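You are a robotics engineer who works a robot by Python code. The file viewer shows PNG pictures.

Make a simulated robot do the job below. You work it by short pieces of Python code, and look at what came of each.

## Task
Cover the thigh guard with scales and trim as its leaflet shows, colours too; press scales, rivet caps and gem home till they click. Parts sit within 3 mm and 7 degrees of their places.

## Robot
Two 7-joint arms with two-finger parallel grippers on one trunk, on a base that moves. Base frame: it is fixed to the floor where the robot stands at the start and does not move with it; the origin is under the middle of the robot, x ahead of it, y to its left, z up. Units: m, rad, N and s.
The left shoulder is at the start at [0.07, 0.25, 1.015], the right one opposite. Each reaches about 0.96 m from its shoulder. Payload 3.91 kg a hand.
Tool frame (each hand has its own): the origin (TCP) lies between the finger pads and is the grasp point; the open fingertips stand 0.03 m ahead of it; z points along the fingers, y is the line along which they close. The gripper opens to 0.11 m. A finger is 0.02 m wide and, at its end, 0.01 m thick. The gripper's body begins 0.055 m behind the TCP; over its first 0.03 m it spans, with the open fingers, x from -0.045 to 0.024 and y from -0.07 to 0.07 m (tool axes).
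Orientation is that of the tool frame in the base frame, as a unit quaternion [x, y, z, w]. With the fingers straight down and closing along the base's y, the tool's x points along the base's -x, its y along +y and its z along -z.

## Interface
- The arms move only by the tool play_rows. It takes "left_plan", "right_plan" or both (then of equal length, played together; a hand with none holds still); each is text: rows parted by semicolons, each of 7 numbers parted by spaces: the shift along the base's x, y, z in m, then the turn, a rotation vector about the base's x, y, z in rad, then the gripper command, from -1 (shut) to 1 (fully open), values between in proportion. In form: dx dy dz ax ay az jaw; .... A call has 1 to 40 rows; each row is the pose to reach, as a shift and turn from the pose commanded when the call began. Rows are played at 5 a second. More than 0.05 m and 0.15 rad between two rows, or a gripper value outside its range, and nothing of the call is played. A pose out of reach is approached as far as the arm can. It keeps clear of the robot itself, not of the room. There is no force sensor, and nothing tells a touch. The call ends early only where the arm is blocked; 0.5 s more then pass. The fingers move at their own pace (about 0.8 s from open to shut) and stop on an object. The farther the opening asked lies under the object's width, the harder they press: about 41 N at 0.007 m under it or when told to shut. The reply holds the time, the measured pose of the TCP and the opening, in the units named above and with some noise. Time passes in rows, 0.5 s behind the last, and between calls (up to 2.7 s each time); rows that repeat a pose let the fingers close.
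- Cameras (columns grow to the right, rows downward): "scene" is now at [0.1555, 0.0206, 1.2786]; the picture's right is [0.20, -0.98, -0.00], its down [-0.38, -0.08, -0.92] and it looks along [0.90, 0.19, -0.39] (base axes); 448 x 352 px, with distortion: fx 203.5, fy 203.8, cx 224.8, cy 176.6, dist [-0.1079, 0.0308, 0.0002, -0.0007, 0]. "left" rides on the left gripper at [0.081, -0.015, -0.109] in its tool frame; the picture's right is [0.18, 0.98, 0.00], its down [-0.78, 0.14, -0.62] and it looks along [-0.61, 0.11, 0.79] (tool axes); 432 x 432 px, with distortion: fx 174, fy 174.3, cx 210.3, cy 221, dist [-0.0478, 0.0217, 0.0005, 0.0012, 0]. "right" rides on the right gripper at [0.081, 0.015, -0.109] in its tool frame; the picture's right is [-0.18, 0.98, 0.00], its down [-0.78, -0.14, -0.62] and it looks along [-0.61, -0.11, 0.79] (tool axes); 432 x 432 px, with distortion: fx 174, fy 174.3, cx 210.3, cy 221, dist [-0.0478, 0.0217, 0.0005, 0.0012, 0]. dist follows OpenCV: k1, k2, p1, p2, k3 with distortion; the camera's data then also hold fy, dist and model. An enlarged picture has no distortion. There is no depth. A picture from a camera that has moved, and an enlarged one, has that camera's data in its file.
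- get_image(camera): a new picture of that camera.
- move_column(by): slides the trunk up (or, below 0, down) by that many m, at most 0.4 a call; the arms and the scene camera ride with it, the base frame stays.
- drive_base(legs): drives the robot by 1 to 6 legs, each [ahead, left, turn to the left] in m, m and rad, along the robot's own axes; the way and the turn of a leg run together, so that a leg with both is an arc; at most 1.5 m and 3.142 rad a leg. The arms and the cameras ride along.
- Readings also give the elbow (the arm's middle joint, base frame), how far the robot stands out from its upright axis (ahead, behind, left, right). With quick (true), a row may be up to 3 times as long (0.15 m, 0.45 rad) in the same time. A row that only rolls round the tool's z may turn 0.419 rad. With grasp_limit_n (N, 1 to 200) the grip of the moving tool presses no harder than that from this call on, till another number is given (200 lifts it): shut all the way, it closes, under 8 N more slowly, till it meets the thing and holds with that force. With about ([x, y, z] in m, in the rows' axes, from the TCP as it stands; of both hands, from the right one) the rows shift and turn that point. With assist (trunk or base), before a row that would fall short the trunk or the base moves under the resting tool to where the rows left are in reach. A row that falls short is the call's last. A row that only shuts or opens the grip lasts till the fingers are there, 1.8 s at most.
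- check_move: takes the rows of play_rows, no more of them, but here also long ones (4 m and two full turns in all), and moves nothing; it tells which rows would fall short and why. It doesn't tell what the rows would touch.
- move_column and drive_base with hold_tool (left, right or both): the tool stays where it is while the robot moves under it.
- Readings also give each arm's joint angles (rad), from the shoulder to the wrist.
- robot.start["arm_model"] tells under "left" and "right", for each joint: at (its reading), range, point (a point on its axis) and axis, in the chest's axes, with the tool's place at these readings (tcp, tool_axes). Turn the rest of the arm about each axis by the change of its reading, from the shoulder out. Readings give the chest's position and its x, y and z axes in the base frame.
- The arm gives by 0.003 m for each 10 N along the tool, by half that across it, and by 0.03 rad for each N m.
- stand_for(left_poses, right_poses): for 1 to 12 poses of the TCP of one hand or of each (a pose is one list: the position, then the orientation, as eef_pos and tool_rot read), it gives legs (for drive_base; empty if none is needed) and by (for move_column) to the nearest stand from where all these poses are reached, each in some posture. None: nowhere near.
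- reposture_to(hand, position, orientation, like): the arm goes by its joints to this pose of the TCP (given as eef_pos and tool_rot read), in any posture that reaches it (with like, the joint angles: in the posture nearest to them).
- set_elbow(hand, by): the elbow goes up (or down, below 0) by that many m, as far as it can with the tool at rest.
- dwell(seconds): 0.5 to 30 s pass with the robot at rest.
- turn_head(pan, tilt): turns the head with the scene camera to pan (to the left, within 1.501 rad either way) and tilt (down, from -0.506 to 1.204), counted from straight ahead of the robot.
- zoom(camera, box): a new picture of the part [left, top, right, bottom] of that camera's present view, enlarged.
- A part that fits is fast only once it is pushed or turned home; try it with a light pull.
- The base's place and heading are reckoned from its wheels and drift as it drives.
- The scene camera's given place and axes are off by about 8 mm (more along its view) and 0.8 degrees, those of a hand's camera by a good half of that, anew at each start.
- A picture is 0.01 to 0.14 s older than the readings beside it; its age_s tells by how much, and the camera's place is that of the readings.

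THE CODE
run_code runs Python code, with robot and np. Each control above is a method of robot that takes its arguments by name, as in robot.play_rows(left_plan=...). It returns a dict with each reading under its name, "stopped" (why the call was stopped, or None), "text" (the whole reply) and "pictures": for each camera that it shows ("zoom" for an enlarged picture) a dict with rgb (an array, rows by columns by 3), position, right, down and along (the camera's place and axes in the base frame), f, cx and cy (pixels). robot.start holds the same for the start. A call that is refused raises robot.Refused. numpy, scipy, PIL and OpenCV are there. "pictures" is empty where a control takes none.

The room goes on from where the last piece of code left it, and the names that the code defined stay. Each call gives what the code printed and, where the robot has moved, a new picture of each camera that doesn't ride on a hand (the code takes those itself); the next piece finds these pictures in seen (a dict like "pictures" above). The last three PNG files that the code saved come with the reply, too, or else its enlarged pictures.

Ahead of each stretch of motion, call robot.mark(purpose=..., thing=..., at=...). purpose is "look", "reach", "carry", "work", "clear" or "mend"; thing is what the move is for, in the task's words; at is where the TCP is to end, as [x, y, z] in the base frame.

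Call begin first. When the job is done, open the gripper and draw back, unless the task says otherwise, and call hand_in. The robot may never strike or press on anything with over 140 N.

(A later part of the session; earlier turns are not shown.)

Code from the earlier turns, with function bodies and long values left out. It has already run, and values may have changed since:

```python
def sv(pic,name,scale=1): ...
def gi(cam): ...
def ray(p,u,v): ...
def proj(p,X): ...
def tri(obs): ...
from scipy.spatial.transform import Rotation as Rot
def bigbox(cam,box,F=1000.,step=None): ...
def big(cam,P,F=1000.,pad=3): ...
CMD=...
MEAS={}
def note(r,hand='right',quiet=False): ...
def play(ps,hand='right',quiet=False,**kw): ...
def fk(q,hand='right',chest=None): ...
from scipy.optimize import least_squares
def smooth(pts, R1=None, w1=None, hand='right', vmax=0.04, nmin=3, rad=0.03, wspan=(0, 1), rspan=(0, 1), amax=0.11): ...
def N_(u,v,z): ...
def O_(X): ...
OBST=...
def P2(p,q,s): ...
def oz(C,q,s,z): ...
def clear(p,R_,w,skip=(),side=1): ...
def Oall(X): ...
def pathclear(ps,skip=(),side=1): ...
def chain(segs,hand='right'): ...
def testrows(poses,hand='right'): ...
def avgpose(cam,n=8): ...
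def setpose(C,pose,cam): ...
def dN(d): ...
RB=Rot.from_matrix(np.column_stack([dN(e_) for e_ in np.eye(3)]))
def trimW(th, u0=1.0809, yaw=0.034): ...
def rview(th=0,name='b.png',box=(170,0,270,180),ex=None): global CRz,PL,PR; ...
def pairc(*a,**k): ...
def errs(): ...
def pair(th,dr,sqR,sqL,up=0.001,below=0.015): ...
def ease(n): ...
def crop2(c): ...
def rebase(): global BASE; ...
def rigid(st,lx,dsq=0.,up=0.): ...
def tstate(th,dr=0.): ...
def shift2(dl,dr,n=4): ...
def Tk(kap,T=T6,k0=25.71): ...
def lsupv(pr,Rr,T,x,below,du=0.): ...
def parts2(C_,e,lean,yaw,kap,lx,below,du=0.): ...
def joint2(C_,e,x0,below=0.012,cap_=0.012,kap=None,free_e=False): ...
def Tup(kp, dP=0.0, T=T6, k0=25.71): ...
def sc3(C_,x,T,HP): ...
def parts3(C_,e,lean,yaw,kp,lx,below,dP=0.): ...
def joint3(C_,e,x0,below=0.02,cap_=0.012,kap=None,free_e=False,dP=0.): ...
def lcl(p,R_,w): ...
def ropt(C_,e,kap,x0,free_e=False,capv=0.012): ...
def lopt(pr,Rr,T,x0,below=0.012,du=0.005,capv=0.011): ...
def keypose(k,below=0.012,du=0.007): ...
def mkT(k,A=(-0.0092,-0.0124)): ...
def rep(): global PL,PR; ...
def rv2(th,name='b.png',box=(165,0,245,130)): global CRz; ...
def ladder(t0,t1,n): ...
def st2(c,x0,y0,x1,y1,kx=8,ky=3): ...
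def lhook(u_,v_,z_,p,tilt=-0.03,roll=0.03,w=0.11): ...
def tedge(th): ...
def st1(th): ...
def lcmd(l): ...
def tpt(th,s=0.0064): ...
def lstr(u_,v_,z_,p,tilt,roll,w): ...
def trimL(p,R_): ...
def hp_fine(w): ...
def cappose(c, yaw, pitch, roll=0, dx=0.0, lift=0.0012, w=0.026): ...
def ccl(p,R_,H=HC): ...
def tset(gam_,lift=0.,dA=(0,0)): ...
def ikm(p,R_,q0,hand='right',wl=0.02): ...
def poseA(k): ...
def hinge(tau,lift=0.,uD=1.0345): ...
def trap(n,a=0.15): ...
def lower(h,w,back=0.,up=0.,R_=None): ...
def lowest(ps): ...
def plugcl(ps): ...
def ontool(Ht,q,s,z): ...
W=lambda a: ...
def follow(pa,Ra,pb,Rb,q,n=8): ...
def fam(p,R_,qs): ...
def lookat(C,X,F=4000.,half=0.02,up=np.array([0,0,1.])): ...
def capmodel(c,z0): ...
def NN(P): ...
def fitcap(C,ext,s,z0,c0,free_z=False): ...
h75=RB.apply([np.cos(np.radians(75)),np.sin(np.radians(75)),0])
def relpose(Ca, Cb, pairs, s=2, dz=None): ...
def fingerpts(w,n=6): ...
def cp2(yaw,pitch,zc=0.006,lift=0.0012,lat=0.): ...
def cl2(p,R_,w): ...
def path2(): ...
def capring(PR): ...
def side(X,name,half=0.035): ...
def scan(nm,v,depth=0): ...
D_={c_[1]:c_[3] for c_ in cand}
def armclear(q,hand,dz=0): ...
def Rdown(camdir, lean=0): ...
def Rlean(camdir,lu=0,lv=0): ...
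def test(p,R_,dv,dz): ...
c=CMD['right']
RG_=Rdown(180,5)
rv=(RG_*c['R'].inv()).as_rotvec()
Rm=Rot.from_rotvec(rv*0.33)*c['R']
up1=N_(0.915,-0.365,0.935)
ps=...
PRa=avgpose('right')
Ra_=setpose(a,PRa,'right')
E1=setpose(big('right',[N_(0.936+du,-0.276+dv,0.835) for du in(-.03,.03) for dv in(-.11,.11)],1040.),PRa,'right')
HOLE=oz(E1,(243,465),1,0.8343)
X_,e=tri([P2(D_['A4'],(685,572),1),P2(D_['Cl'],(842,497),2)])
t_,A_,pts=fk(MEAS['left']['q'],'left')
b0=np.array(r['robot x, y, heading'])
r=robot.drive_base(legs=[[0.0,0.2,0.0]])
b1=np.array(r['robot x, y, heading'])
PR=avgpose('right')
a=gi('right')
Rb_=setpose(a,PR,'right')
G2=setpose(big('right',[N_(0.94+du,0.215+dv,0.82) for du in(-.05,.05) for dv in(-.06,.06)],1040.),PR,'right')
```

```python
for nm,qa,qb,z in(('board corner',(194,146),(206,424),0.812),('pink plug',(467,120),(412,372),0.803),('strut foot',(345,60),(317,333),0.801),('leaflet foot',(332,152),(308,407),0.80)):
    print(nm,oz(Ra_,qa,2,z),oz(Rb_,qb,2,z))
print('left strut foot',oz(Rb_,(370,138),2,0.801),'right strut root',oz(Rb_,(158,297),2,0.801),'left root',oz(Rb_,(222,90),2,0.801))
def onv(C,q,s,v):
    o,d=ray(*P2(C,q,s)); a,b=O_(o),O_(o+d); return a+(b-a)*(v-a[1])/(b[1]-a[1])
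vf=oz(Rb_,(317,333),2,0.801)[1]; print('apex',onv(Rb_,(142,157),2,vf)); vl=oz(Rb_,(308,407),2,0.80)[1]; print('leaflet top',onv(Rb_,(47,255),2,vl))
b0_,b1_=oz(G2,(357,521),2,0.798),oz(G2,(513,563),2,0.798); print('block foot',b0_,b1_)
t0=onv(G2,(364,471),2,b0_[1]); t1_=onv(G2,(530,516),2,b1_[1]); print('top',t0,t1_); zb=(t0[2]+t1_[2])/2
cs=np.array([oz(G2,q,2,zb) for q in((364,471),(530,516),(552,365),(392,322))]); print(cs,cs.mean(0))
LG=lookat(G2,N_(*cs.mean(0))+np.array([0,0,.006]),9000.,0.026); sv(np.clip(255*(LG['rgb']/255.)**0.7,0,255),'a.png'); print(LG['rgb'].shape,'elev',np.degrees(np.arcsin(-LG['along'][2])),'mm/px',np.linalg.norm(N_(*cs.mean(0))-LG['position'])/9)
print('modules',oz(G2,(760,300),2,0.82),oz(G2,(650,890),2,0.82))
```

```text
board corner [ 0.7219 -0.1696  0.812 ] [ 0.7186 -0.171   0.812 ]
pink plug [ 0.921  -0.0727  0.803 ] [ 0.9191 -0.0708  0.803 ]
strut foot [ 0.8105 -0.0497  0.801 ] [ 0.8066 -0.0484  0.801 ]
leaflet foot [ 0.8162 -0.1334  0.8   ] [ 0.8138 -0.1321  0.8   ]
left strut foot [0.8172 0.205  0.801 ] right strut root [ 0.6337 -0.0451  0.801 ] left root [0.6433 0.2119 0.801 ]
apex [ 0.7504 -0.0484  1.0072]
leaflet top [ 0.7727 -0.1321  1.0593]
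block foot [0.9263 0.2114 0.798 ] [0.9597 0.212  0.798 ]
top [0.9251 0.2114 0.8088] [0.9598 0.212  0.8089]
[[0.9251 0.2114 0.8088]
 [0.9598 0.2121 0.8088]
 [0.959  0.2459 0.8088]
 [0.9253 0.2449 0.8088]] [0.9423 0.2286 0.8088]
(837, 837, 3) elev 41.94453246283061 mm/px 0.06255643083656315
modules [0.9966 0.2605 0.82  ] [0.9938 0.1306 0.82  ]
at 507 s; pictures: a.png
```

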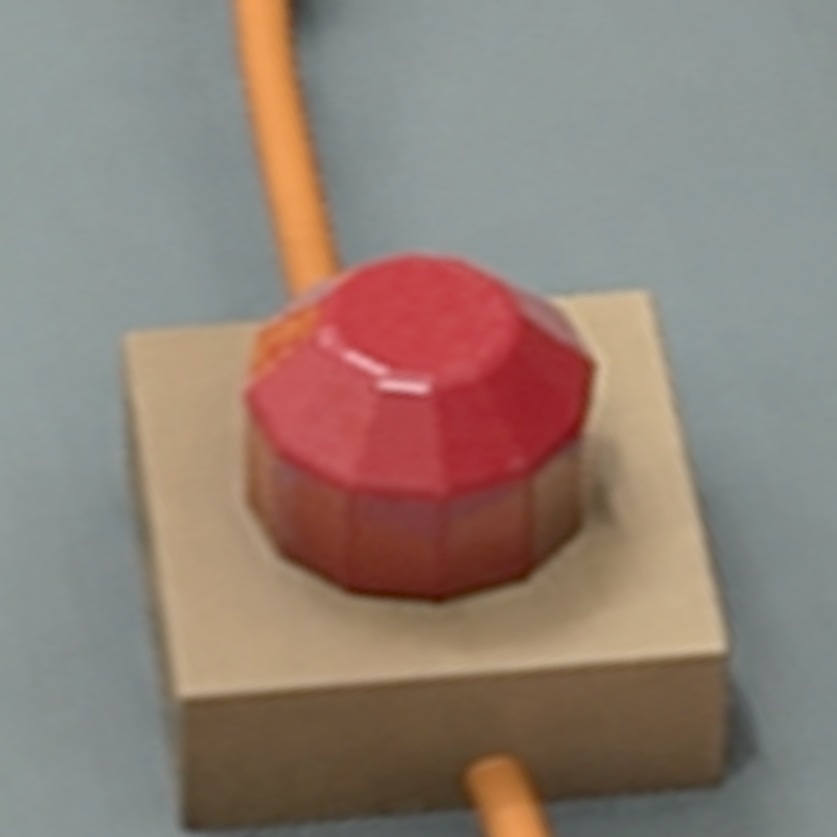

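```python
V_=np.array([oz(LG,q,1,0.8088) for q in((248,505),(280,560),(352,590),(440,601),(527,580),(582,530))])[:,:2]
def fv(x): 
    a=x[2]+np.radians(30)*np.arange(6); return (x[:2]+0.011*np.c_[np.cos(a),np.sin(a)]-V_).ravel()
s_=least_squares(fv,[0.942,0.229,np.radians(180)],x_scale=[1e-3,1e-3,.1]); print(s_.x[:2],np.degrees(s_.x[2]),np.round(s_.fun*1e3,1))
GEM=s_.x[:2]; va=np.degrees(s_.x[2])
def Rgem(camdir,lean=10): return Rdown(camdir)*Rot.from_rotvec([0,-np.radians(lean),0])
cd=va-15 if abs(va-15-180)<abs(va+15-180)+3 else va+15; RG_=Rgem(cd); print(cd,Oall(np.array([RG_.apply([0,0,1]),RG_.apply([1,0,0])])+N_(0,0,0)))
def gempose(c,z0,R_,lift=0.0015):
    p=N_(c[0],c[1],z0)-R_.apply([0,0,0.027]); p[2]=z0+lift-min(R_.apply([[.01,0,.03],[-.01,0,.03]])[:,2]); return p
OBST['leaflet']=([0.74,-0.14,0.79],[0.78,0.3,1.06]); OBST['mods']=([0.993,-0.21,0.81],[1.02,0.325,0.945]); OBST['strut']=([0.74,0.19,0.79],[0.82,0.215,0.87])
pg=gempose(GEM,0.8088,RG_); print(O_(pg),clear(pg,RG_,0.034)[:5])
mid=pg+np.array([0,0,0.055])+dN((-0.008,-0.02,0))
ps=smooth([N_(0.915,0.05,1.03),N_(0.925,0.17,0.96),mid],RG_,0.036,vmax=0.04,rad=0.06,rspan=(0,0.75),amax=0.13)
print(len(ps),testrows(ps))
for p,R_,w in ps: print(np.round(O_(p),3),[(k,round(v,3)) for k,v in clear(p,R_,w)[:2]])
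print(MEAS['right']['q'],O_(MEAS['right']['e']))
```

```text
[0.9424 0.2291] 182.03786567388457 [-0.2  0.4 -0.1  0.2 -0.1 -0.5  0.2 -0.2  0.1  0.1  0.   0.1]
167.03786567388457 [[ 0.1692 -0.039  -0.9848]
 [-0.9597  0.2209 -0.1736]]
[0.9378 0.2301 0.8416] [('finger/table', 0.012299999999999867), ('body/mods', 0.014739199176168671), ('body/mods2', 0.025354250588478844), ('cam/leaflet', 0.03216839563657237), ('cam/leaflet2', 0.03216839563657242)]
20 every row is in reach
[ 0.918 -0.162  1.055] [('body/board', 0.035), ('finger/mods2', 0.047)]
[ 0.918 -0.153  1.054] [('body/board', 0.035), ('finger/mods2', 0.045)]
[ 0.918 -0.139  1.052] [('body/board', 0.035), ('body/poster', 0.045)]
[ 0.917 -0.121  1.05 ] [('body/board', 0.035), ('body/poster', 0.041)]
[ 0.917 -0.099  1.047] [('body/board', 0.036), ('body/poster', 0.042)]
[ 0.917 -0.073  1.044] [('body/board', 0.038), ('body/poster', 0.043)]
[ 0.916 -0.046  1.041] [('body/board', 0.04), ('body/poster', 0.046)]
[ 0.916 -0.016  1.038] [('body/board', 0.044), ('finger/mods2', 0.05)]
[0.916 0.015 1.033] [('body/board', 0.047), ('finger/mods2', 0.052)]
[0.916 0.046 1.025] [('body/board', 0.048), ('body/mods2', 0.049)]
[0.918 0.076 1.013] [('body/mods2', 0.043), ('body/board', 0.049)]
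[0.919 0.104 0.999] [('body/mods2', 0.036), ('cam/leaflet', 0.046)]
[0.922 0.129 0.983] [('cam/leaflet', 0.028), ('body/mods2', 0.033)]
[0.924 0.152 0.967] [('cam/leaflet', 0.022), ('body/mods2', 0.032)]
[0.925 0.171 0.95 ] [('cam/leaflet', 0.022), ('body/mods2', 0.03)]
[0.927 0.186 0.934] [('cam/leaflet', 0.021), ('body/mods2', 0.029)]
[0.928 0.196 0.918] [('cam/leaflet', 0.023), ('body/mods2', 0.027)]
[0.929 0.204 0.907] [('cam/leaflet', 0.023), ('body/mods2', 0.027)]
[0.93  0.208 0.899] [('cam/leaflet', 0.024), ('body/mods2', 0.026)]
[0.93  0.21  0.897] [('cam/leaflet', 0.024), ('body/mods2', 0.026)]
[ 1.253  1.178 -1.356  1.566  2.183 -1.279  1.4  ] [ 0.5672 -0.4156  1.2302]
at 507 s; pictures: scene
```

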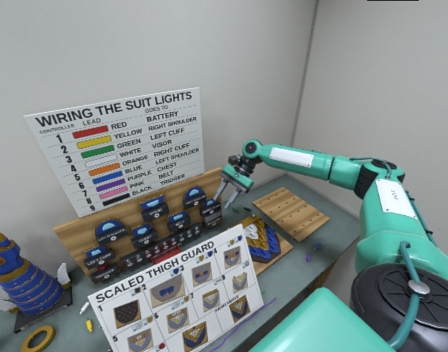

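```python
mid=pg+np.array([0,0,0.07])+dN((-0.005,-0.012,0))
ps=smooth([N_(0.918,0.05,1.035),N_(0.93,0.17,0.975),mid],RG_,0.036,vmax=0.04,rad=0.06,rspan=(0,0.75),amax=0.13)
print(pathclear(ps))
r=play(ps); print(armclear(MEAS['right']['q'],'right'))
PR=avgpose('right'); print(O_(PR[0]),O_(CMD['right']['p']))
a=gi('right'); sv(a,'a.png',2)
G4=setpose(big('right',[N_(GEM[0]+du,GEM[1]+dv,0.815) for du in(-.025,.025) for dv in(-.025,.025)],1040.),PR,'right'); sv(np.clip(255*(G4['rgb']/255.)**0.75,0,255),'b.png',2)
```

```text
(('body/mods2', 0.022739199176168734), 19)
t 512.3 stop None uvz [0.9344 0.2466 0.9119] err mm [-2.9 -2.2  0.3] rot [-0.005  0.001 -0.004] w 0.037 elb [ 0.8  -0.09  1.19] q [ 1.344  0.222 -1.735  1.499  1.178 -1.349  1.592]
(0.104, 0.128, array([ 0.79, -0.12,  1.19]))
[0.9299 0.2155 0.9111] [0.9328 0.2181 0.9116]
at 512 s; pictures: scene, a.png, b.png
```

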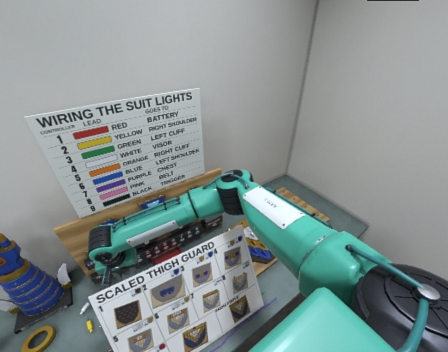

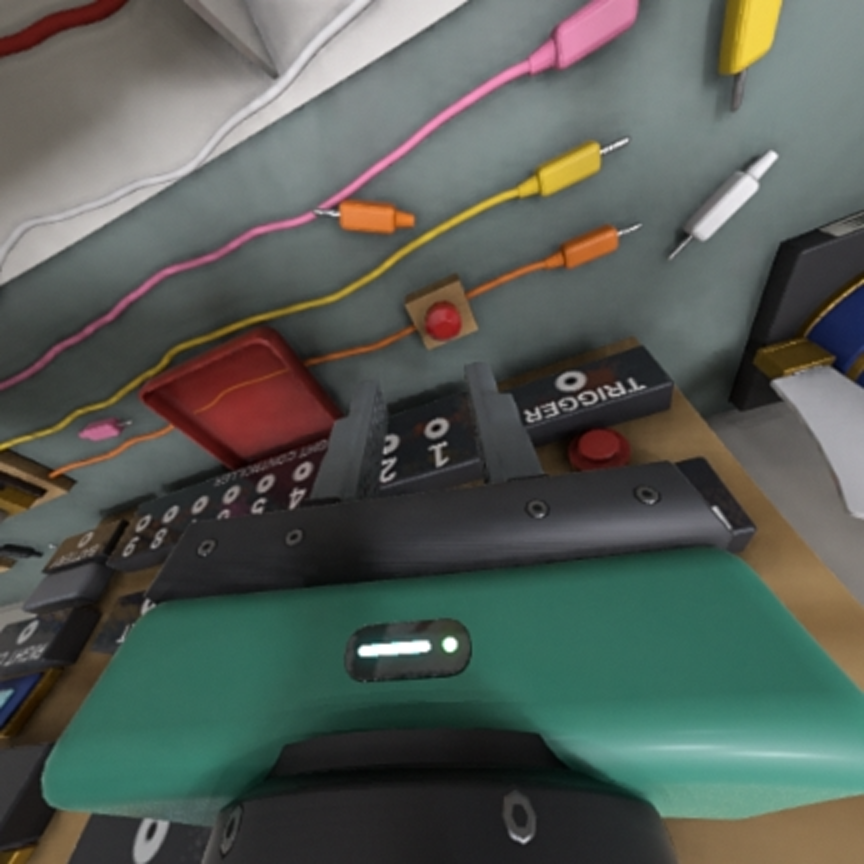

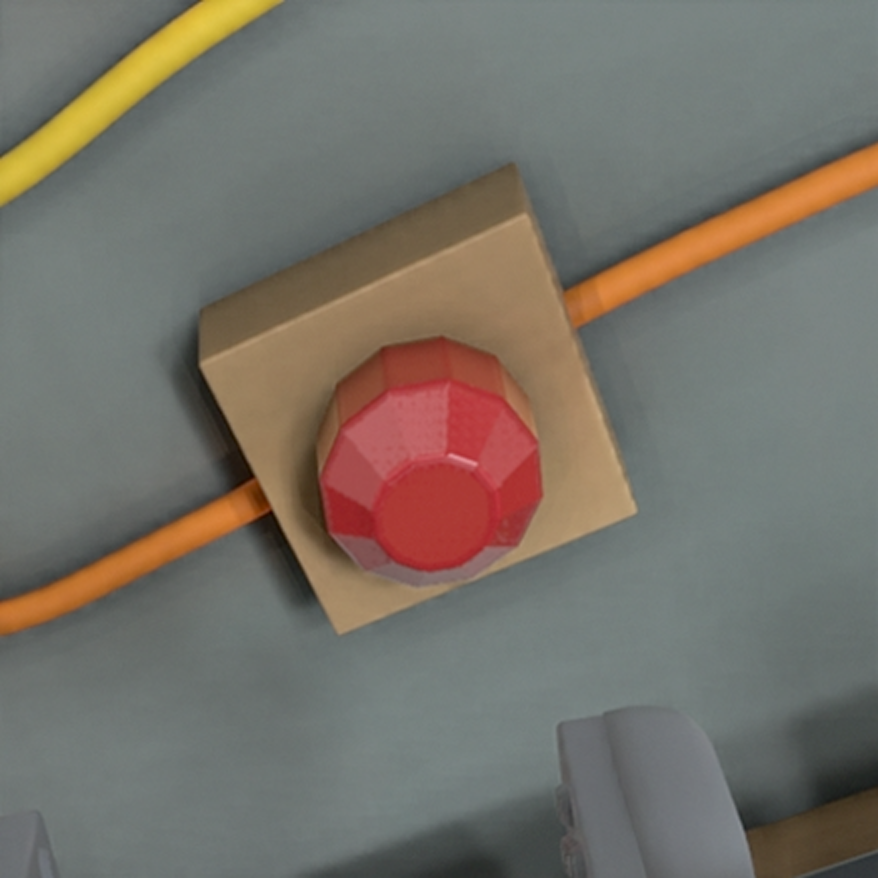

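```python
blk=[(201,366),(527,211),(637,512),(339,634)]
for z in(0.806,0.8088,0.812):
    cs=np.array([oz(G4,q,2,z) for q in blk]); print(z,cs.mean(0),np.round([np.linalg.norm(cs[i]-cs[i-1])*1e3 for i in range(4)],2))
X_,e=tri([P2(G4,(435,514),2),P2(LG,(420,322),1)]); print('table of gem',O_(X_),e, oz(G4,(435,514),2,0.8228))
GEM=oz(G4,(435,514),2,0.8228)[:2]; pg=gempose(GEM,0.8088,RG_)
c=CMD['right']; err=PR[0]-c['p']
t1=pg-err*0.7+np.array([0,0,0.012])
r=play(smooth([t1+np.array([0,0,0.02]),t1],w1=0.034,vmax=0.02,rad=0.02)); print(armclear(MEAS['right']['q'],'right'))
PR=avgpose('right'); print(O_(PR[0]),O_(CMD['right']['p']))
G5=setpose(bigbox('right',[165,155,265,235],1040.),PR,'right'); sv(np.clip(255*(G5['rgb']/255.)**0.75,0,255),'b.png',2)
```

```text
0.806 [0.9449 0.2251 0.806 ] [34.13 34.59 34.58 34.46]
0.8088 [0.9434 0.2254 0.8088] [33.65 34.1  34.09 33.98]
0.812 [0.9417 0.2258 0.812 ] [33.11 33.55 33.54 33.42]
table of gem [0.9421 0.2256 0.8253] [7.044568427730067e-05, 7.044568427726942e-05] [0.9434 0.2253 0.8228]
t 514.0 stop None uvz [0.9432 0.2565 0.8544] err mm [-1.8 -2.6  0.5] rot [-0.005  0.003 -0.004] w 0.0344 elb [ 0.8  -0.08  1.16] q [ 1.274  0.166 -1.773  1.374  1.138 -1.272  1.56 ]
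(0.072, 0.098, array([ 0.78, -0.1 ,  1.16]))
[0.938  0.2249 0.8541] [0.9409 0.2282 0.8539]
at 514 s; pictures: scene, b.png
```

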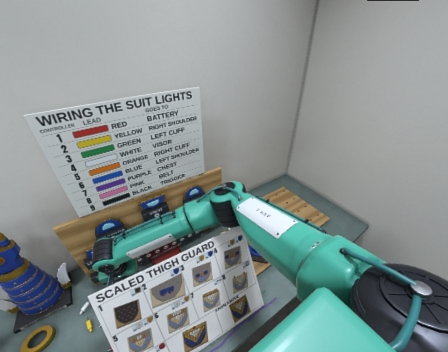

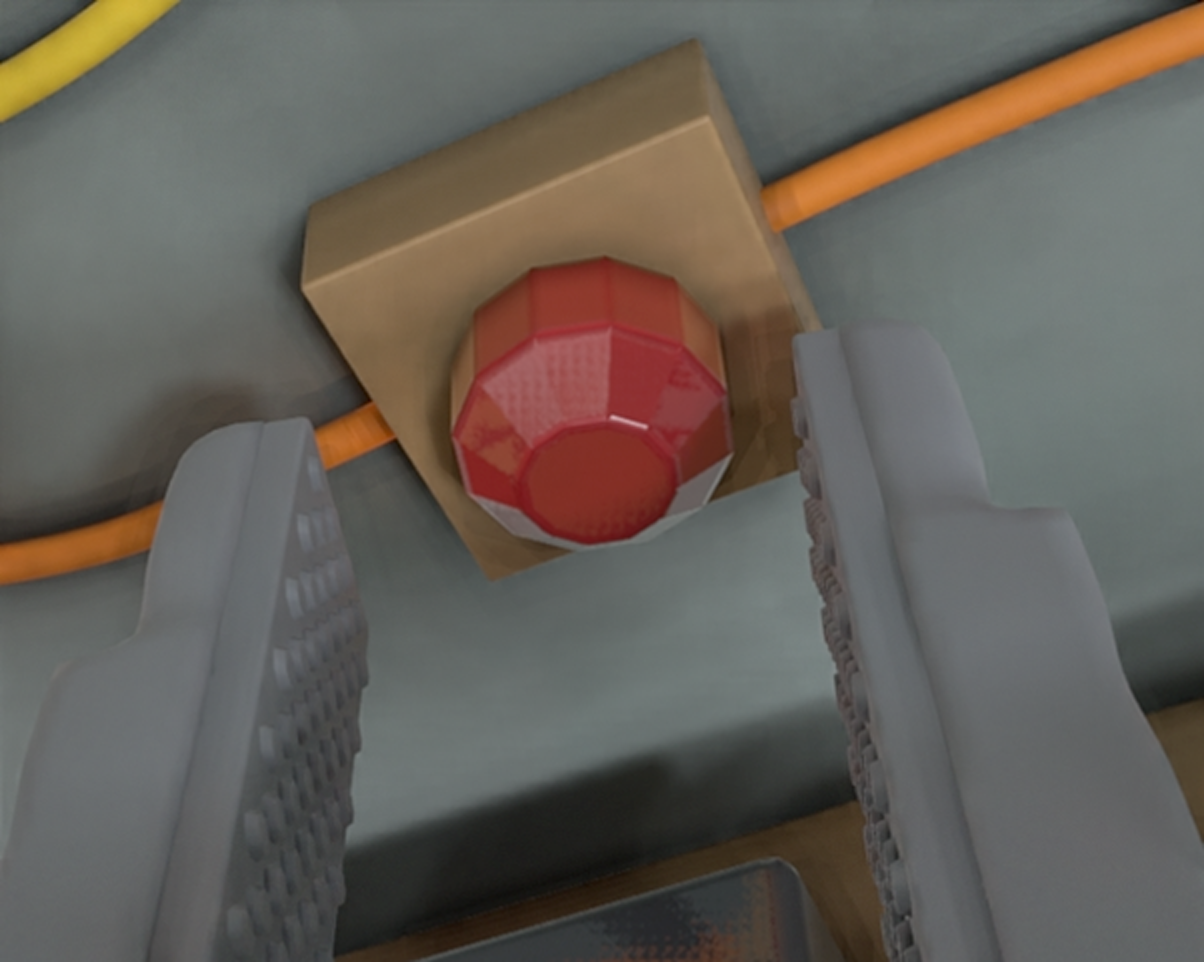

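```python
blk=[(303,290),(708,118),(492,581)]
for z in(0.806,0.8088,0.812):
    cs=np.array([oz(G5,q,2,z) for q in blk]); print(z,(cs[1]+cs[2])/2,np.round([np.linalg.norm(cs[1]-cs[0])*1e3,np.linalg.norm(cs[2]-cs[0])*1e3],2))
for nm,qa,qb in(('c0',(201,366),(303,290)),('c1',(527,211),(708,118)),('c3',(339,634),(492,581)),('table',(435,514),(599,481))):
    X_,e=tri([P2(G4,qa,2),P2(G5,qb,2)]); print(nm,O_(X_),round(e[0],5))
def gemfit(C,bot,top,s,x0,zfree=True):
    # bot, top: pixels of consecutive corners of the prism's lower and upper rim, starting at the same corner
    def f_(x):
        o=[]
        for Q,h_ in((bot,0),(top,x[5])):
            a=x[3]+np.radians(-30)*np.arange(len(Q)); P=NN(np.c_[x[0]+x[4]*np.cos(a),x[1]+x[4]*np.sin(a),np.full(len(Q),x[2]+h_)])
            o.append(((proj(C,P)+.5)*s-.5-np.array(Q)).ravel())
        return np.r_[np.concatenate(o),(x[4]-0.011)*1e6]
    s_=least_squares(f_,x0,x_scale=[1e-3,1e-3,1e-3,.1,1e-3,1e-3]); return s_.x,np.round(s_.fun,1)
x,res=gemfit(G5,[(477,312),(531,268),(607,256),(678,278),(719,327)],[(477,380),(534,336),(610,325),(683,347),(727,395),(731,454)],2,[0.943,0.225,0.809,np.radians(212),0.011,0.009]); print(x,np.degrees(x[3]),res)
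print('tip centre',O_(PR[0]+PR[1].apply([0,0,.027])),'low corner',O_(PR[0]+PR[1].apply([.01,0,.03])),'closing dir',np.degrees(np.arctan2(*Oall(PR[1].apply([0,1,0])+N_(0,0,0))[0][[1,0]])))
```

```text
0.806 [0.9463 0.2247 0.806 ] [34.89 34.76]
0.8088 [0.9443 0.2253 0.8088] [34.21 34.08]
0.812 [0.9421 0.2261 0.812 ] [33.43 33.3 ]
c0 [0.9259 0.2088 0.8116] 0.0002
c1 [0.9235 0.2426 0.8146] 0.00025
c3 [0.9586 0.2097 0.8124] 0.00027
table [0.9422 0.2259 0.8253] 0.00033
[0.9423 0.226  0.8122 3.6774 0.011  0.0088] 210.6988449685689 [-1.6 -2.3  1.1  0.9 -1.1  1.5 -3.4  1.1 -1.2 -0.5 -0.8 -1.8  1.1  1.   1.8  0.4 -0.1  0.1  0.6 -0.1  3.5 -0.4  0. ]
tip centre [0.9424 0.2237 0.8275] low corner [0.9333 0.2258 0.8229] closing dir 76.69482932648236
at 514 s; pictures: none, as the robot has not moved
```

```python
c=CMD['right']; tg=c['p']+dN((0.0002,0.0022,-0.010))
ps=chain([lambda:smooth([tg],w1=0.029,vmax=0.006),lambda:[(tg,c['R'],0.0)]])
r=play(ps,grasp_limit_n=25); print(armclear(MEAS['right']['q'],'right'))
PR=avgpose('right'); print(O_(PR[0]),O_(CMD['right']['p']))
G6=setpose(bigbox('right',[165,155,265,235],1040.),PR,'right'); sv(np.clip(255*(G6['rgb']/255.)**0.75,0,255),'b.png',2)
```

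```text
t 516.0 stop None uvz [0.9408 0.2577 0.8442] err mm [-4.4 -3.7  0.3] rot [-0.008 -0.    -0.006] w 0.0206 elb [ 0.8  -0.07  1.15] q [ 1.258  0.157 -1.777  1.36   1.122 -1.262  1.564]
(0.065, 0.091, array([ 0.78, -0.09,  1.15]))
[0.9367 0.2288 0.8441] [0.9411 0.2304 0.8439]
at 516 s; pictures: scene, b.png
```

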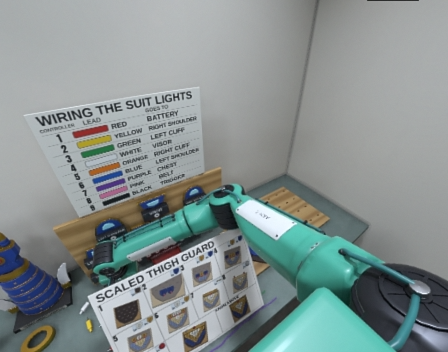

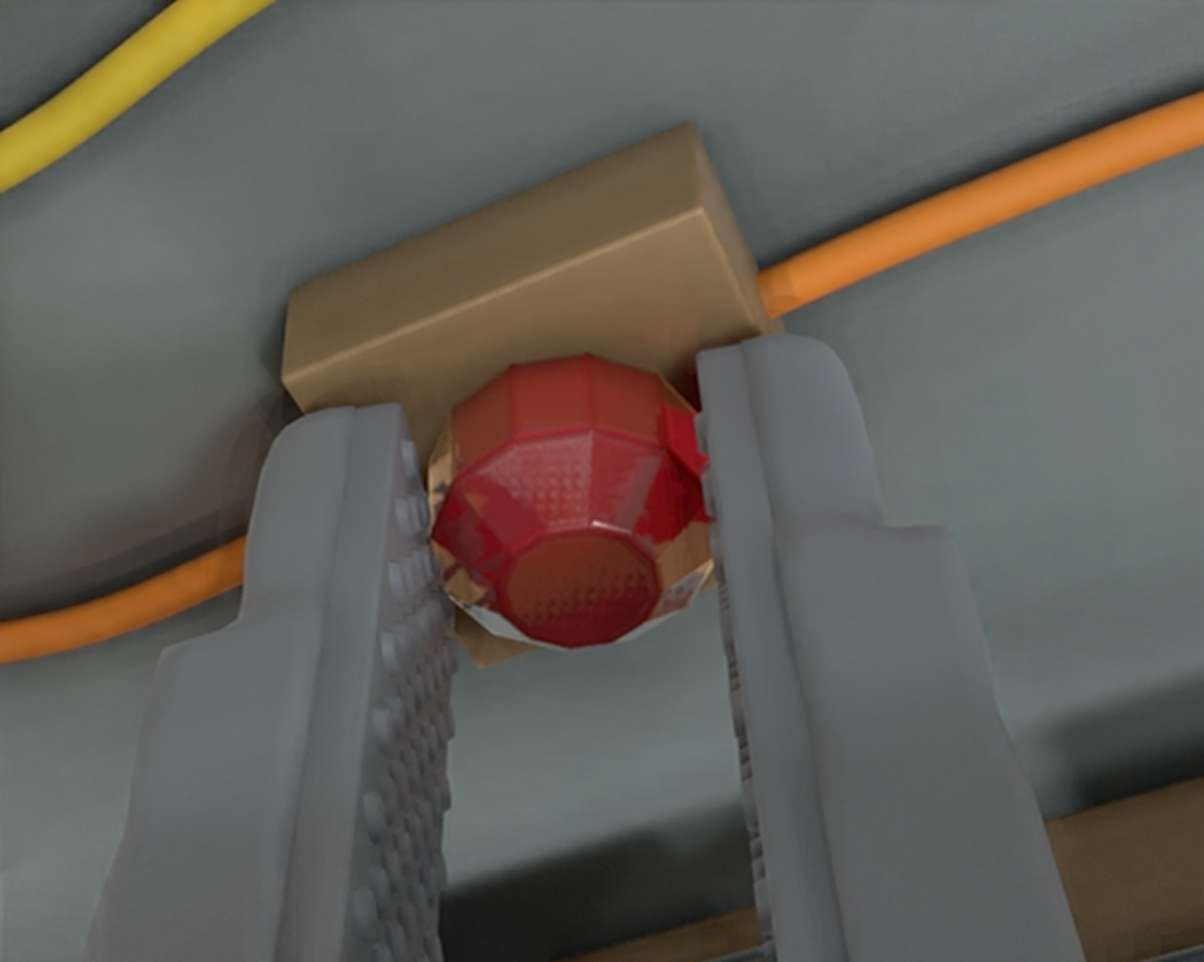

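```python
x,res=gemfit(G6,[(454,408),(511,365),(587,353),(660,374)],[(456,478),(513,438),(590,427),(665,447)],2,[0.943,0.225,0.809,np.radians(212),0.011,0.009]); print(x,np.degrees(x[3]),res)
cs=np.array([oz(G6,q,2,x[2]) for q in((283,381),(703,207),(481,668))]); print((cs[1]+cs[2])/2,np.round([np.linalg.norm(cs[1]-cs[0])*1e3,np.linalg.norm(cs[2]-cs[0])*1e3],2))
for z in (0.8095,0.8115): 
    cs=np.array([oz(G6,q,2,z) for q in((283,381),(703,207),(481,668))]); print(z,(cs[1]+cs[2])/2,np.round([np.linalg.norm(cs[1]-cs[0])*1e3,np.linalg.norm(cs[2]-cs[0])*1e3],2),PR[1].inv().apply(N_(*(cs[1]+cs[2])/2)-PR[0]))
gemT=PR[1].inv().apply(N_(*x[:3])-PR[0]); upT=PR[1].inv().apply([0,0,1.]); vxT=PR[1].inv().apply(dN((np.cos(x[3]),np.sin(x[3]),0))); print(gemT,upT,'low corner',O_(PR[0]+PR[1].apply([.01,0,.03])))
PRg=PR; c=CMD['right']
robot.mark(purpose='carry',thing='gem',at=list(N_(0.932,-0.276,0.866)))
r=play(smooth([c['p']+np.array([0,0,0.03])],vmax=0.015))
PR=avgpose('right'); print(O_(PR[0]),O_(CMD['right']['p']))
G7=setpose(bigbox('right',[165,145,265,235],1040.),PR,'right'); sv(np.clip(255*(G7['rgb']/255.)**0.75,0,255),'b.png',2)
```

```text
[0.9429 0.2273 0.8109 3.6909 0.011  0.0086] 211.47364257919966 [ 0.4 -1.4  0.4  0.9 -0.1  0.7 -2.1 -0.  -1.7  1.3  0.5  0.3  1.9 -1.1  0.6 -0.8 -0. ]
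[0.9423 0.2282 0.8109] [33.75 33.5 ]
0.8095 [0.9434 0.2278 0.8095] [34.11 33.86] [-0.0005  0.0008  0.0352]
0.8115 [0.9418 0.2284 0.8115] [33.58 33.33] [0.0008 0.001  0.033 ]
[-0.0004  0.0002  0.0338] [-0.1762 -0.0058 -0.9843] low corner [0.9322 0.2296 0.8128]
t 517.4 stop None uvz [0.9434 0.2588 0.8728] err mm [-1.7 -2.6 -1.1] rot [-0.004 -0.001 -0.004] w 0.0206 elb [ 0.8  -0.08  1.17] q [ 1.295  0.168 -1.763  1.393  1.15  -1.293  1.567]
[0.9379 0.2281 0.8723] [0.9411 0.2304 0.8739]
at 517 s; pictures: scene, b.png
```

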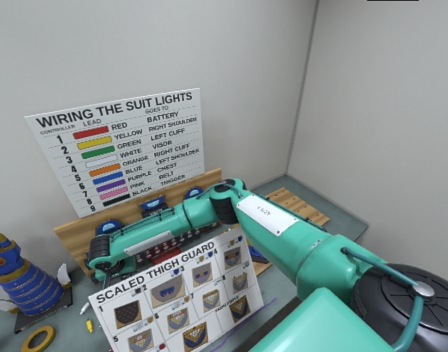

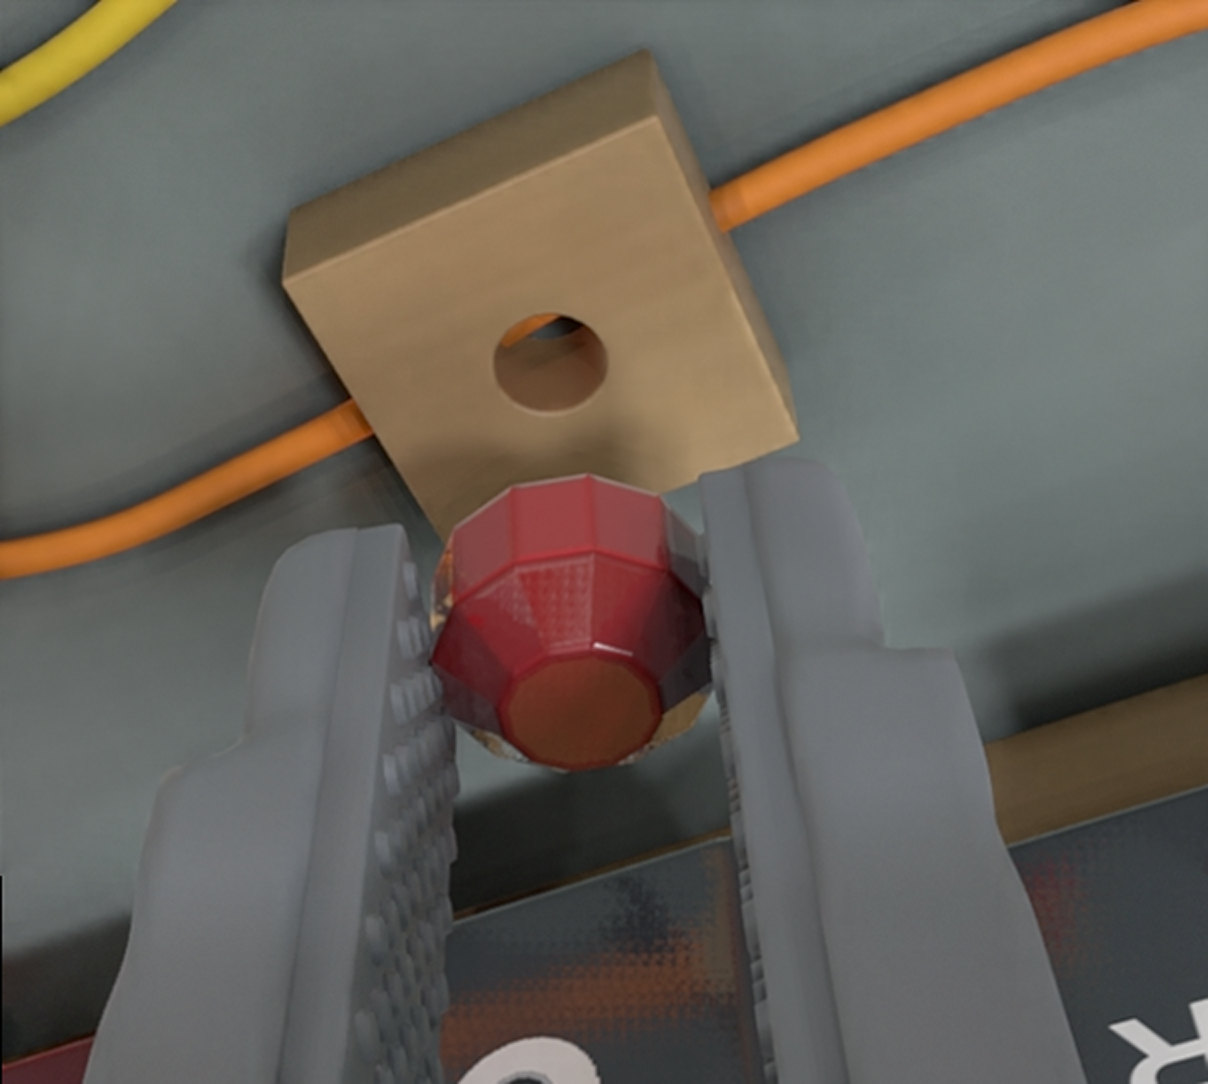

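```python
print('block hole',oz(G7,(550,362),2,0.8105),'gem base',O_(PR[0]+PR[1].apply(gemT)))
c=CMD['right']; Rp=c['R']; PR7=PR
stop=N_(0.9345,-0.2752,0.8343+0.029)-Rp.apply(gemT)
ps=smooth([N_(0.935,0.21,0.945),N_(0.93,-0.20,0.945),stop],Rp,vmax=0.042,rad=0.05)
print(len(ps),pathclear(ps),testrows(ps))
r=play(ps); print(armclear(MEAS['right']['q'],'right'))
PR=avgpose('right'); print(O_(PR[0]),O_(CMD['right']['p']))
G8=setpose(bigbox('right',[165,145,265,235],1040.),PR,'right'); sv(G8,'b.png',2)
G8w=setpose(bigbox('right',[110,130,320,235],800.),PR,'right'); sv(G8w,'a.png')
```

```text
block hole [0.9417 0.2266 0.8105] gem base [0.944  0.2267 0.839 ]
21 (('body/mods', 0.011751809739956542), 0) every row is in reach
t 522.6 stop None uvz [ 0.9494 -0.2444  0.8961] err mm [-3.2 -1.3 -0.5] rot [-0.004 -0.001 -0.004] w 0.0206 elb [ 0.61 -0.39  1.23] q [ 1.342  1.143 -1.773  1.599  1.316 -1.037  0.784]
(0.165, 0.326, array([ 0.58, -0.41,  1.23]))
[ 0.9252 -0.2771  0.8961] [ 0.9284 -0.274   0.8966]
at 523 s; pictures: scene, b.png, a.png
```

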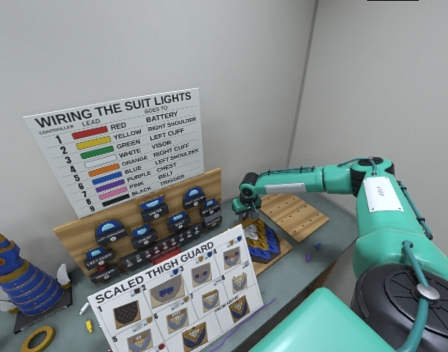

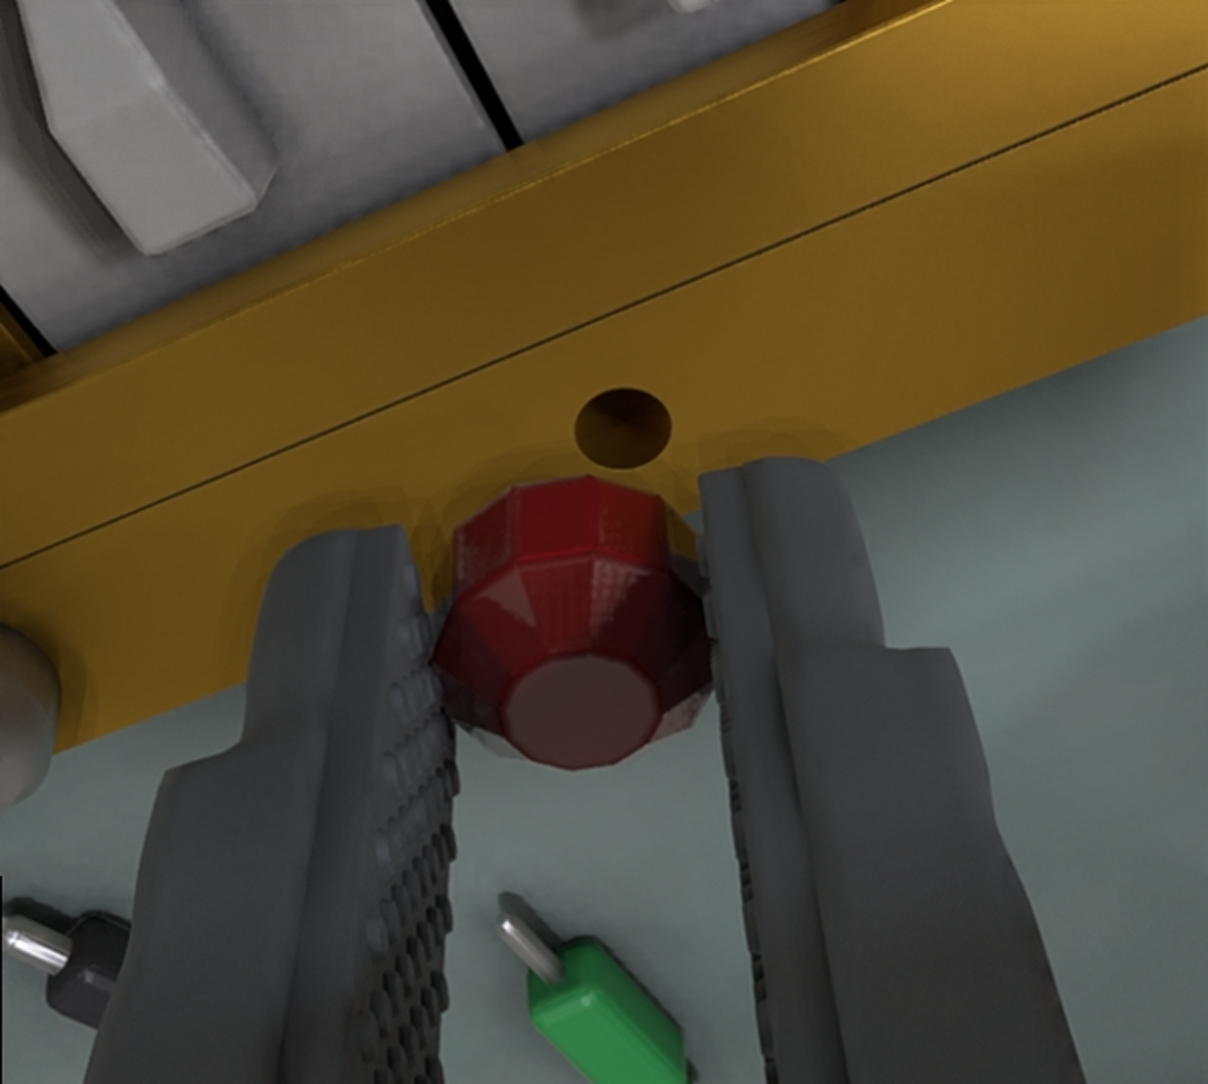

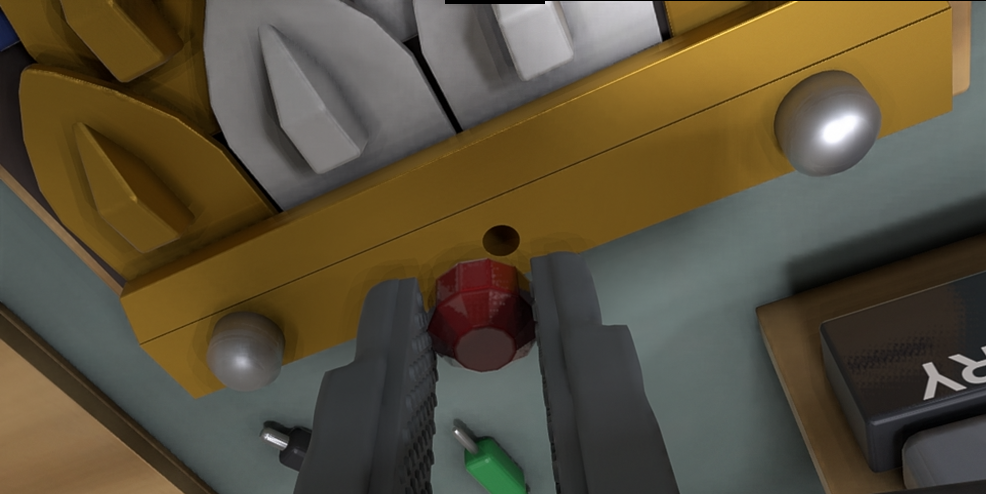

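```python
for z in(0.831,0.834,0.837):
    a,b=oz(G8w,(195,397),1,z),oz(G8w,(952,111),1,z); a2,b2=oz(G8w,(139,343),1,z),oz(G8w,(950,6),1,z)
    print(z,np.linalg.norm(a-b),np.linalg.norm(a2-b2),'hole',oz(G8,(623,428),2,z),'yaw',np.degrees(np.arctan2(b[1]-a[1],b[0]-a[0])))
print('gem base',O_(PR[0]+PR[1].apply(gemT)),'up',PR[1].apply(upT),'vertex dir',np.degrees(np.arctan2(*Oall(PR[1].apply(vxT)+N_(0,0,0))[0][[1,0]]))%30)
for z in(0.8095,0.8105,0.812):
    cs=np.array([oz(G7,q,2,z) for q in((283,283),(658,115),(799,439))]); print(z,'block',np.round([np.linalg.norm(cs[1]-cs[0])*1e3,np.linalg.norm(cs[2]-cs[1])*1e3],2),oz(G7,(550,362),2,z))
_=side(N_(0.935,-0.275,0.85),'c.png',0.045)
```

```text
0.831 0.1963903853250935 0.1960425827151137 hole [ 0.9401 -0.2761  0.831 ] yaw 90.72939986761841
0.834 0.19268950439454824 0.19234825595495103 hole [ 0.9381 -0.2754  0.834 ] yaw 90.72939986761837
0.837 0.18898862346400308 0.18865392919478824 hole [ 0.9361 -0.2748  0.837 ] yaw 90.7293998676183
gem base [ 0.9313 -0.2785  0.8629] up [ 0.0007 -0.0016  1.    ] vertex dir 1.4285074116861551
0.8095 block [34.08 33.84] [0.9424 0.2263 0.8095]
0.8105 block [33.86 33.63] [0.9417 0.2266 0.8105]
0.812 block [33.53 33.3 ] [0.9408 0.2269 0.812 ]
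at 523 s; pictures: c.png
```

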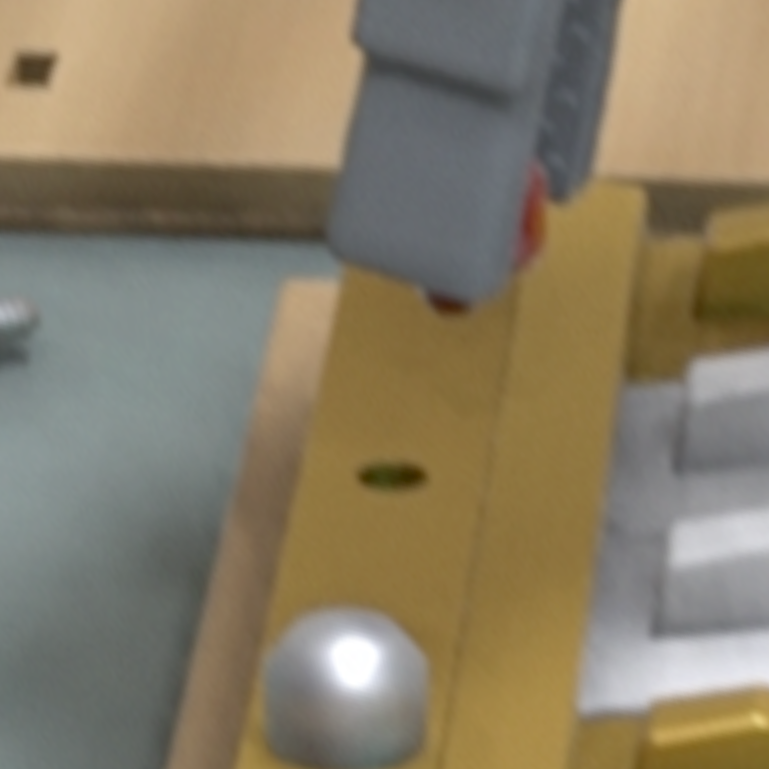

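```python
ZT=0.8344; hole=oz(G8,(623,428),2,ZT); d=hole-O_(PR[0]+PR[1].apply(gemT)); print(d)
c=CMD['right']
r=play(smooth([c['p']+dN((d[0],d[1],-0.008)),c['p']+dN((d[0],d[1],-0.016))],vmax=0.008,rad=0.005))
PR=avgpose('right'); print(O_(PR[0]),O_(CMD['right']['p']))
G9w=setpose(bigbox('right',[110,130,330,245],800.),PR,'right'); sv(np.clip(255*(G9w['rgb']/255.)**0.75,0,255),'a.png')
_=side(N_(0.935,-0.275,0.85),'c.png',0.045)
```

```text
[ 0.0065  0.0032 -0.0285]
t 523.9 stop None uvz [ 0.9553 -0.2429  0.8807] err mm [-3.7 -3.2  0.1] rot [-0.004 -0.001 -0.004] w 0.0206 elb [ 0.62 -0.39  1.22] q [ 1.316  1.115 -1.773  1.562  1.311 -1.012  0.785]
[ 0.9305 -0.274   0.88  ] [ 0.9349 -0.2708  0.8806]
at 524 s; pictures: scene, a.png, c.png
```

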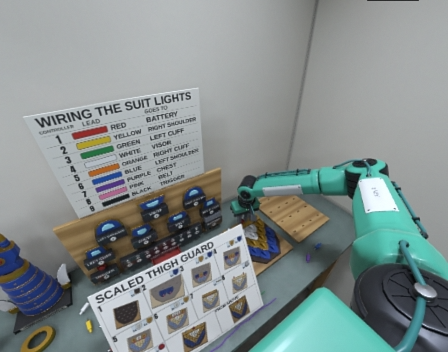

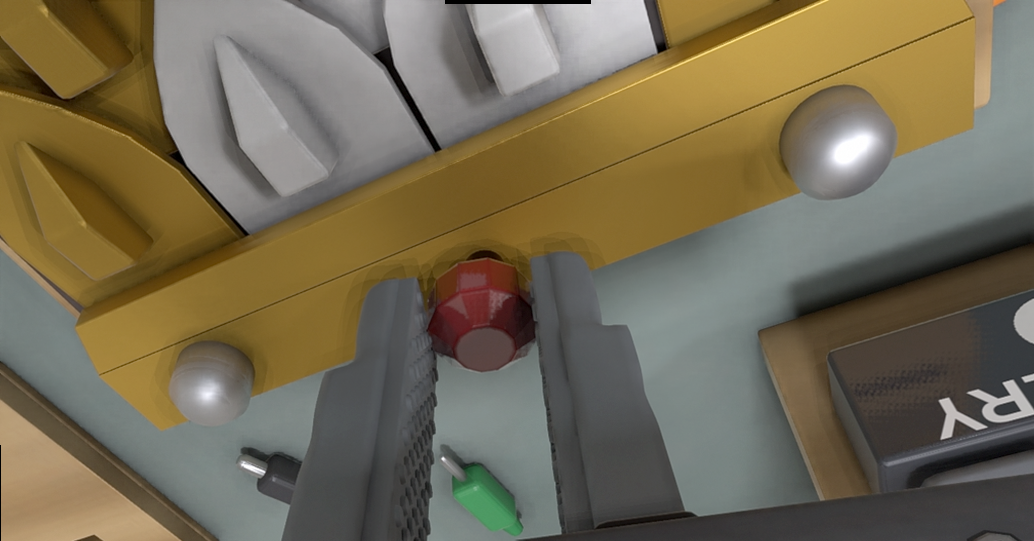

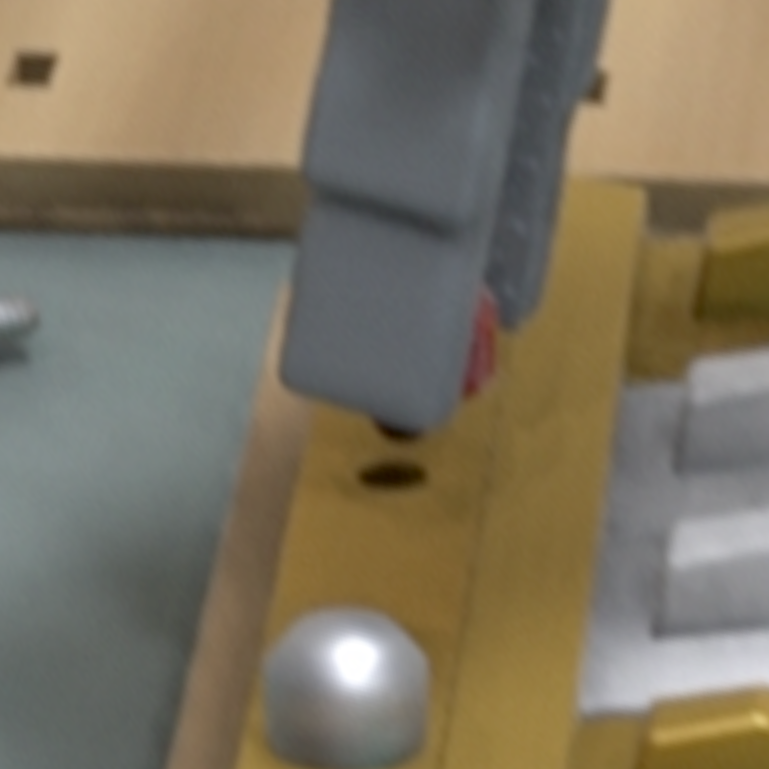

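```python
x,res=relpose(G8w,G9w,[((195,397),(163,430),ZT),((952,111),(974,128),ZT),((139,343),(99,375),ZT),((950,6),(973,17),ZT)],s=1)
print(x,res); gb=O_(PR[0]+x+PR[1].apply(gemT)); print('gem base',gb,'hole',hole,hole-gb)
```

```text
[ 0.0005 -0.0006  0.0007] [-2.1 -1.6  0.1  2.9 -0.6 -2.1  1.8  0.7  2.1]
gem base [ 0.9369 -0.2762  0.8474] hole [ 0.9379 -0.2754  0.8344] [ 0.001   0.0008 -0.013 ]
at 524 s; pictures: none, as the robot has not moved
```

```python
c=CMD['right']; p0=c['p']+dN((0.001,0.0008,0))
r=play(smooth([p0+np.array([0,0,-0.002]),p0+np.array([0,0,-0.0135])],vmax=0.004,rad=0.002),grasp_limit_n=40)
PR=avgpose('right'); print(O_(PR[0]),O_(CMD['right']['p']),'gem base',O_(PR[0]+PR[1].apply(gemT)))
G10=setpose(bigbox('right',[110,130,330,245],800.),PR,'right'); sv(np.clip(255*(G10['rgb']/255.)**0.75,0,255),'a.png')
_=side(N_(0.935,-0.275,0.85),'c.png',0.045)
```

```text
t 525.5 stop None uvz [ 0.9567 -0.242   0.8672] err mm [-3.3 -3.2  0.1] rot [-0.003  0.001 -0.004] w 0.0202 elb [ 0.63 -0.38  1.22] q [ 1.295  1.096 -1.773  1.532  1.309 -0.993  0.782]
[ 0.9328 -0.2731  0.8686] [ 0.9359 -0.27    0.8671] gem base [ 0.9389 -0.2745  0.8353]
at 526 s; pictures: scene, a.png, c.png
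```

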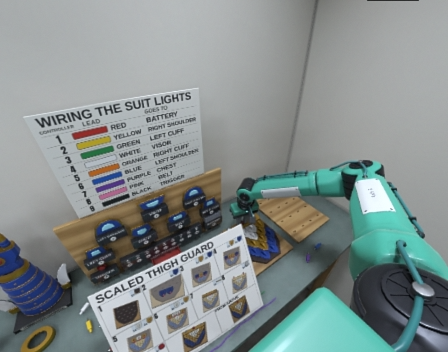

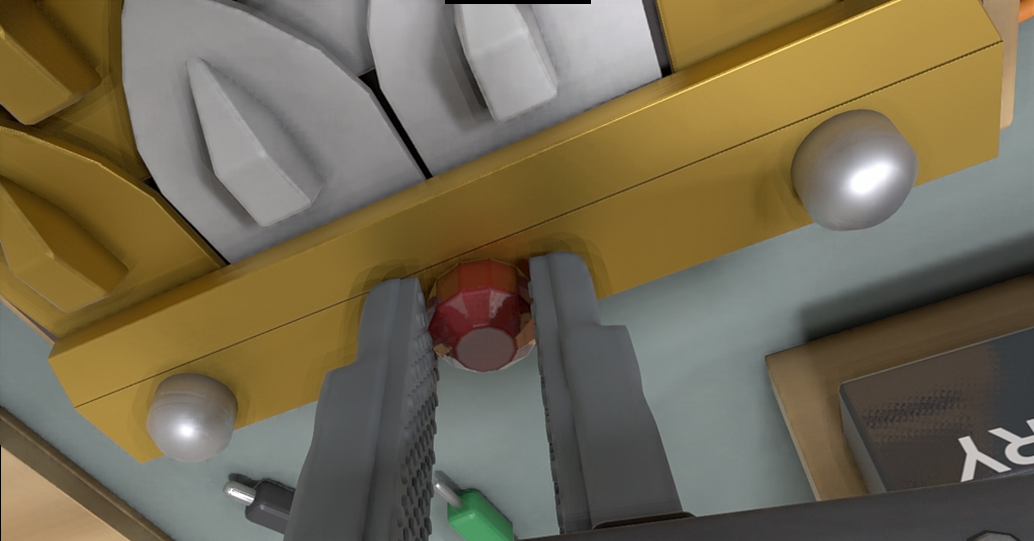

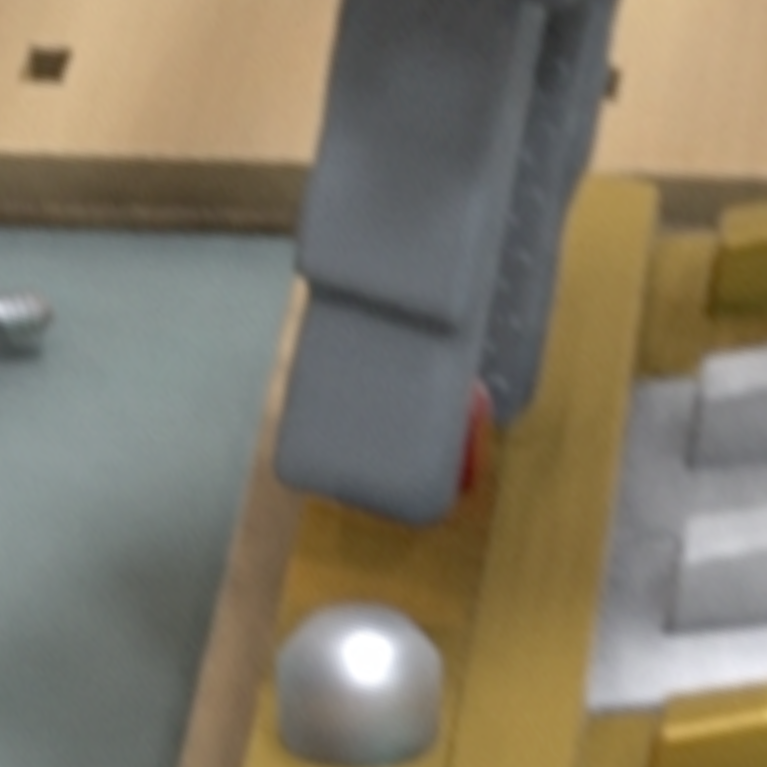

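```python
robot.mark(purpose='work',thing='gem',at=list(PR[0]-np.array([0,0,0.001])))
c=CMD['right']; pz=c['p'].copy()
r=play(smooth([pz+np.array([0,0,-0.008])],vmax=0.004))
PR=avgpose('right'); print(O_(PR[0]),O_(CMD['right']['p']),'gem base',O_(PR[0]+PR[1].apply(gemT)))
G11=setpose(bigbox('right',[110,130,330,245],800.),PR,'right'); sv(np.clip(255*(G11['rgb']/255.)**0.75,0,255),'a.png')
S11=side(N_(0.935,-0.275,0.85),'b.png',0.045)
```

```text
t 526.6 stop None uvz [ 0.9573 -0.241   0.8679] err mm [-2.6 -2.2  8.8] rot [-0.004 -0.003 -0.004] w 0.0202 elb [ 0.62 -0.38  1.22] q [ 1.29   1.093 -1.772  1.529  1.306 -0.99   0.782]
[ 0.9324 -0.2726  0.8674] [ 0.9359 -0.27    0.8591] gem base [ 0.9387 -0.2741  0.8341]
at 527 s; pictures: scene, a.png, b.png
```

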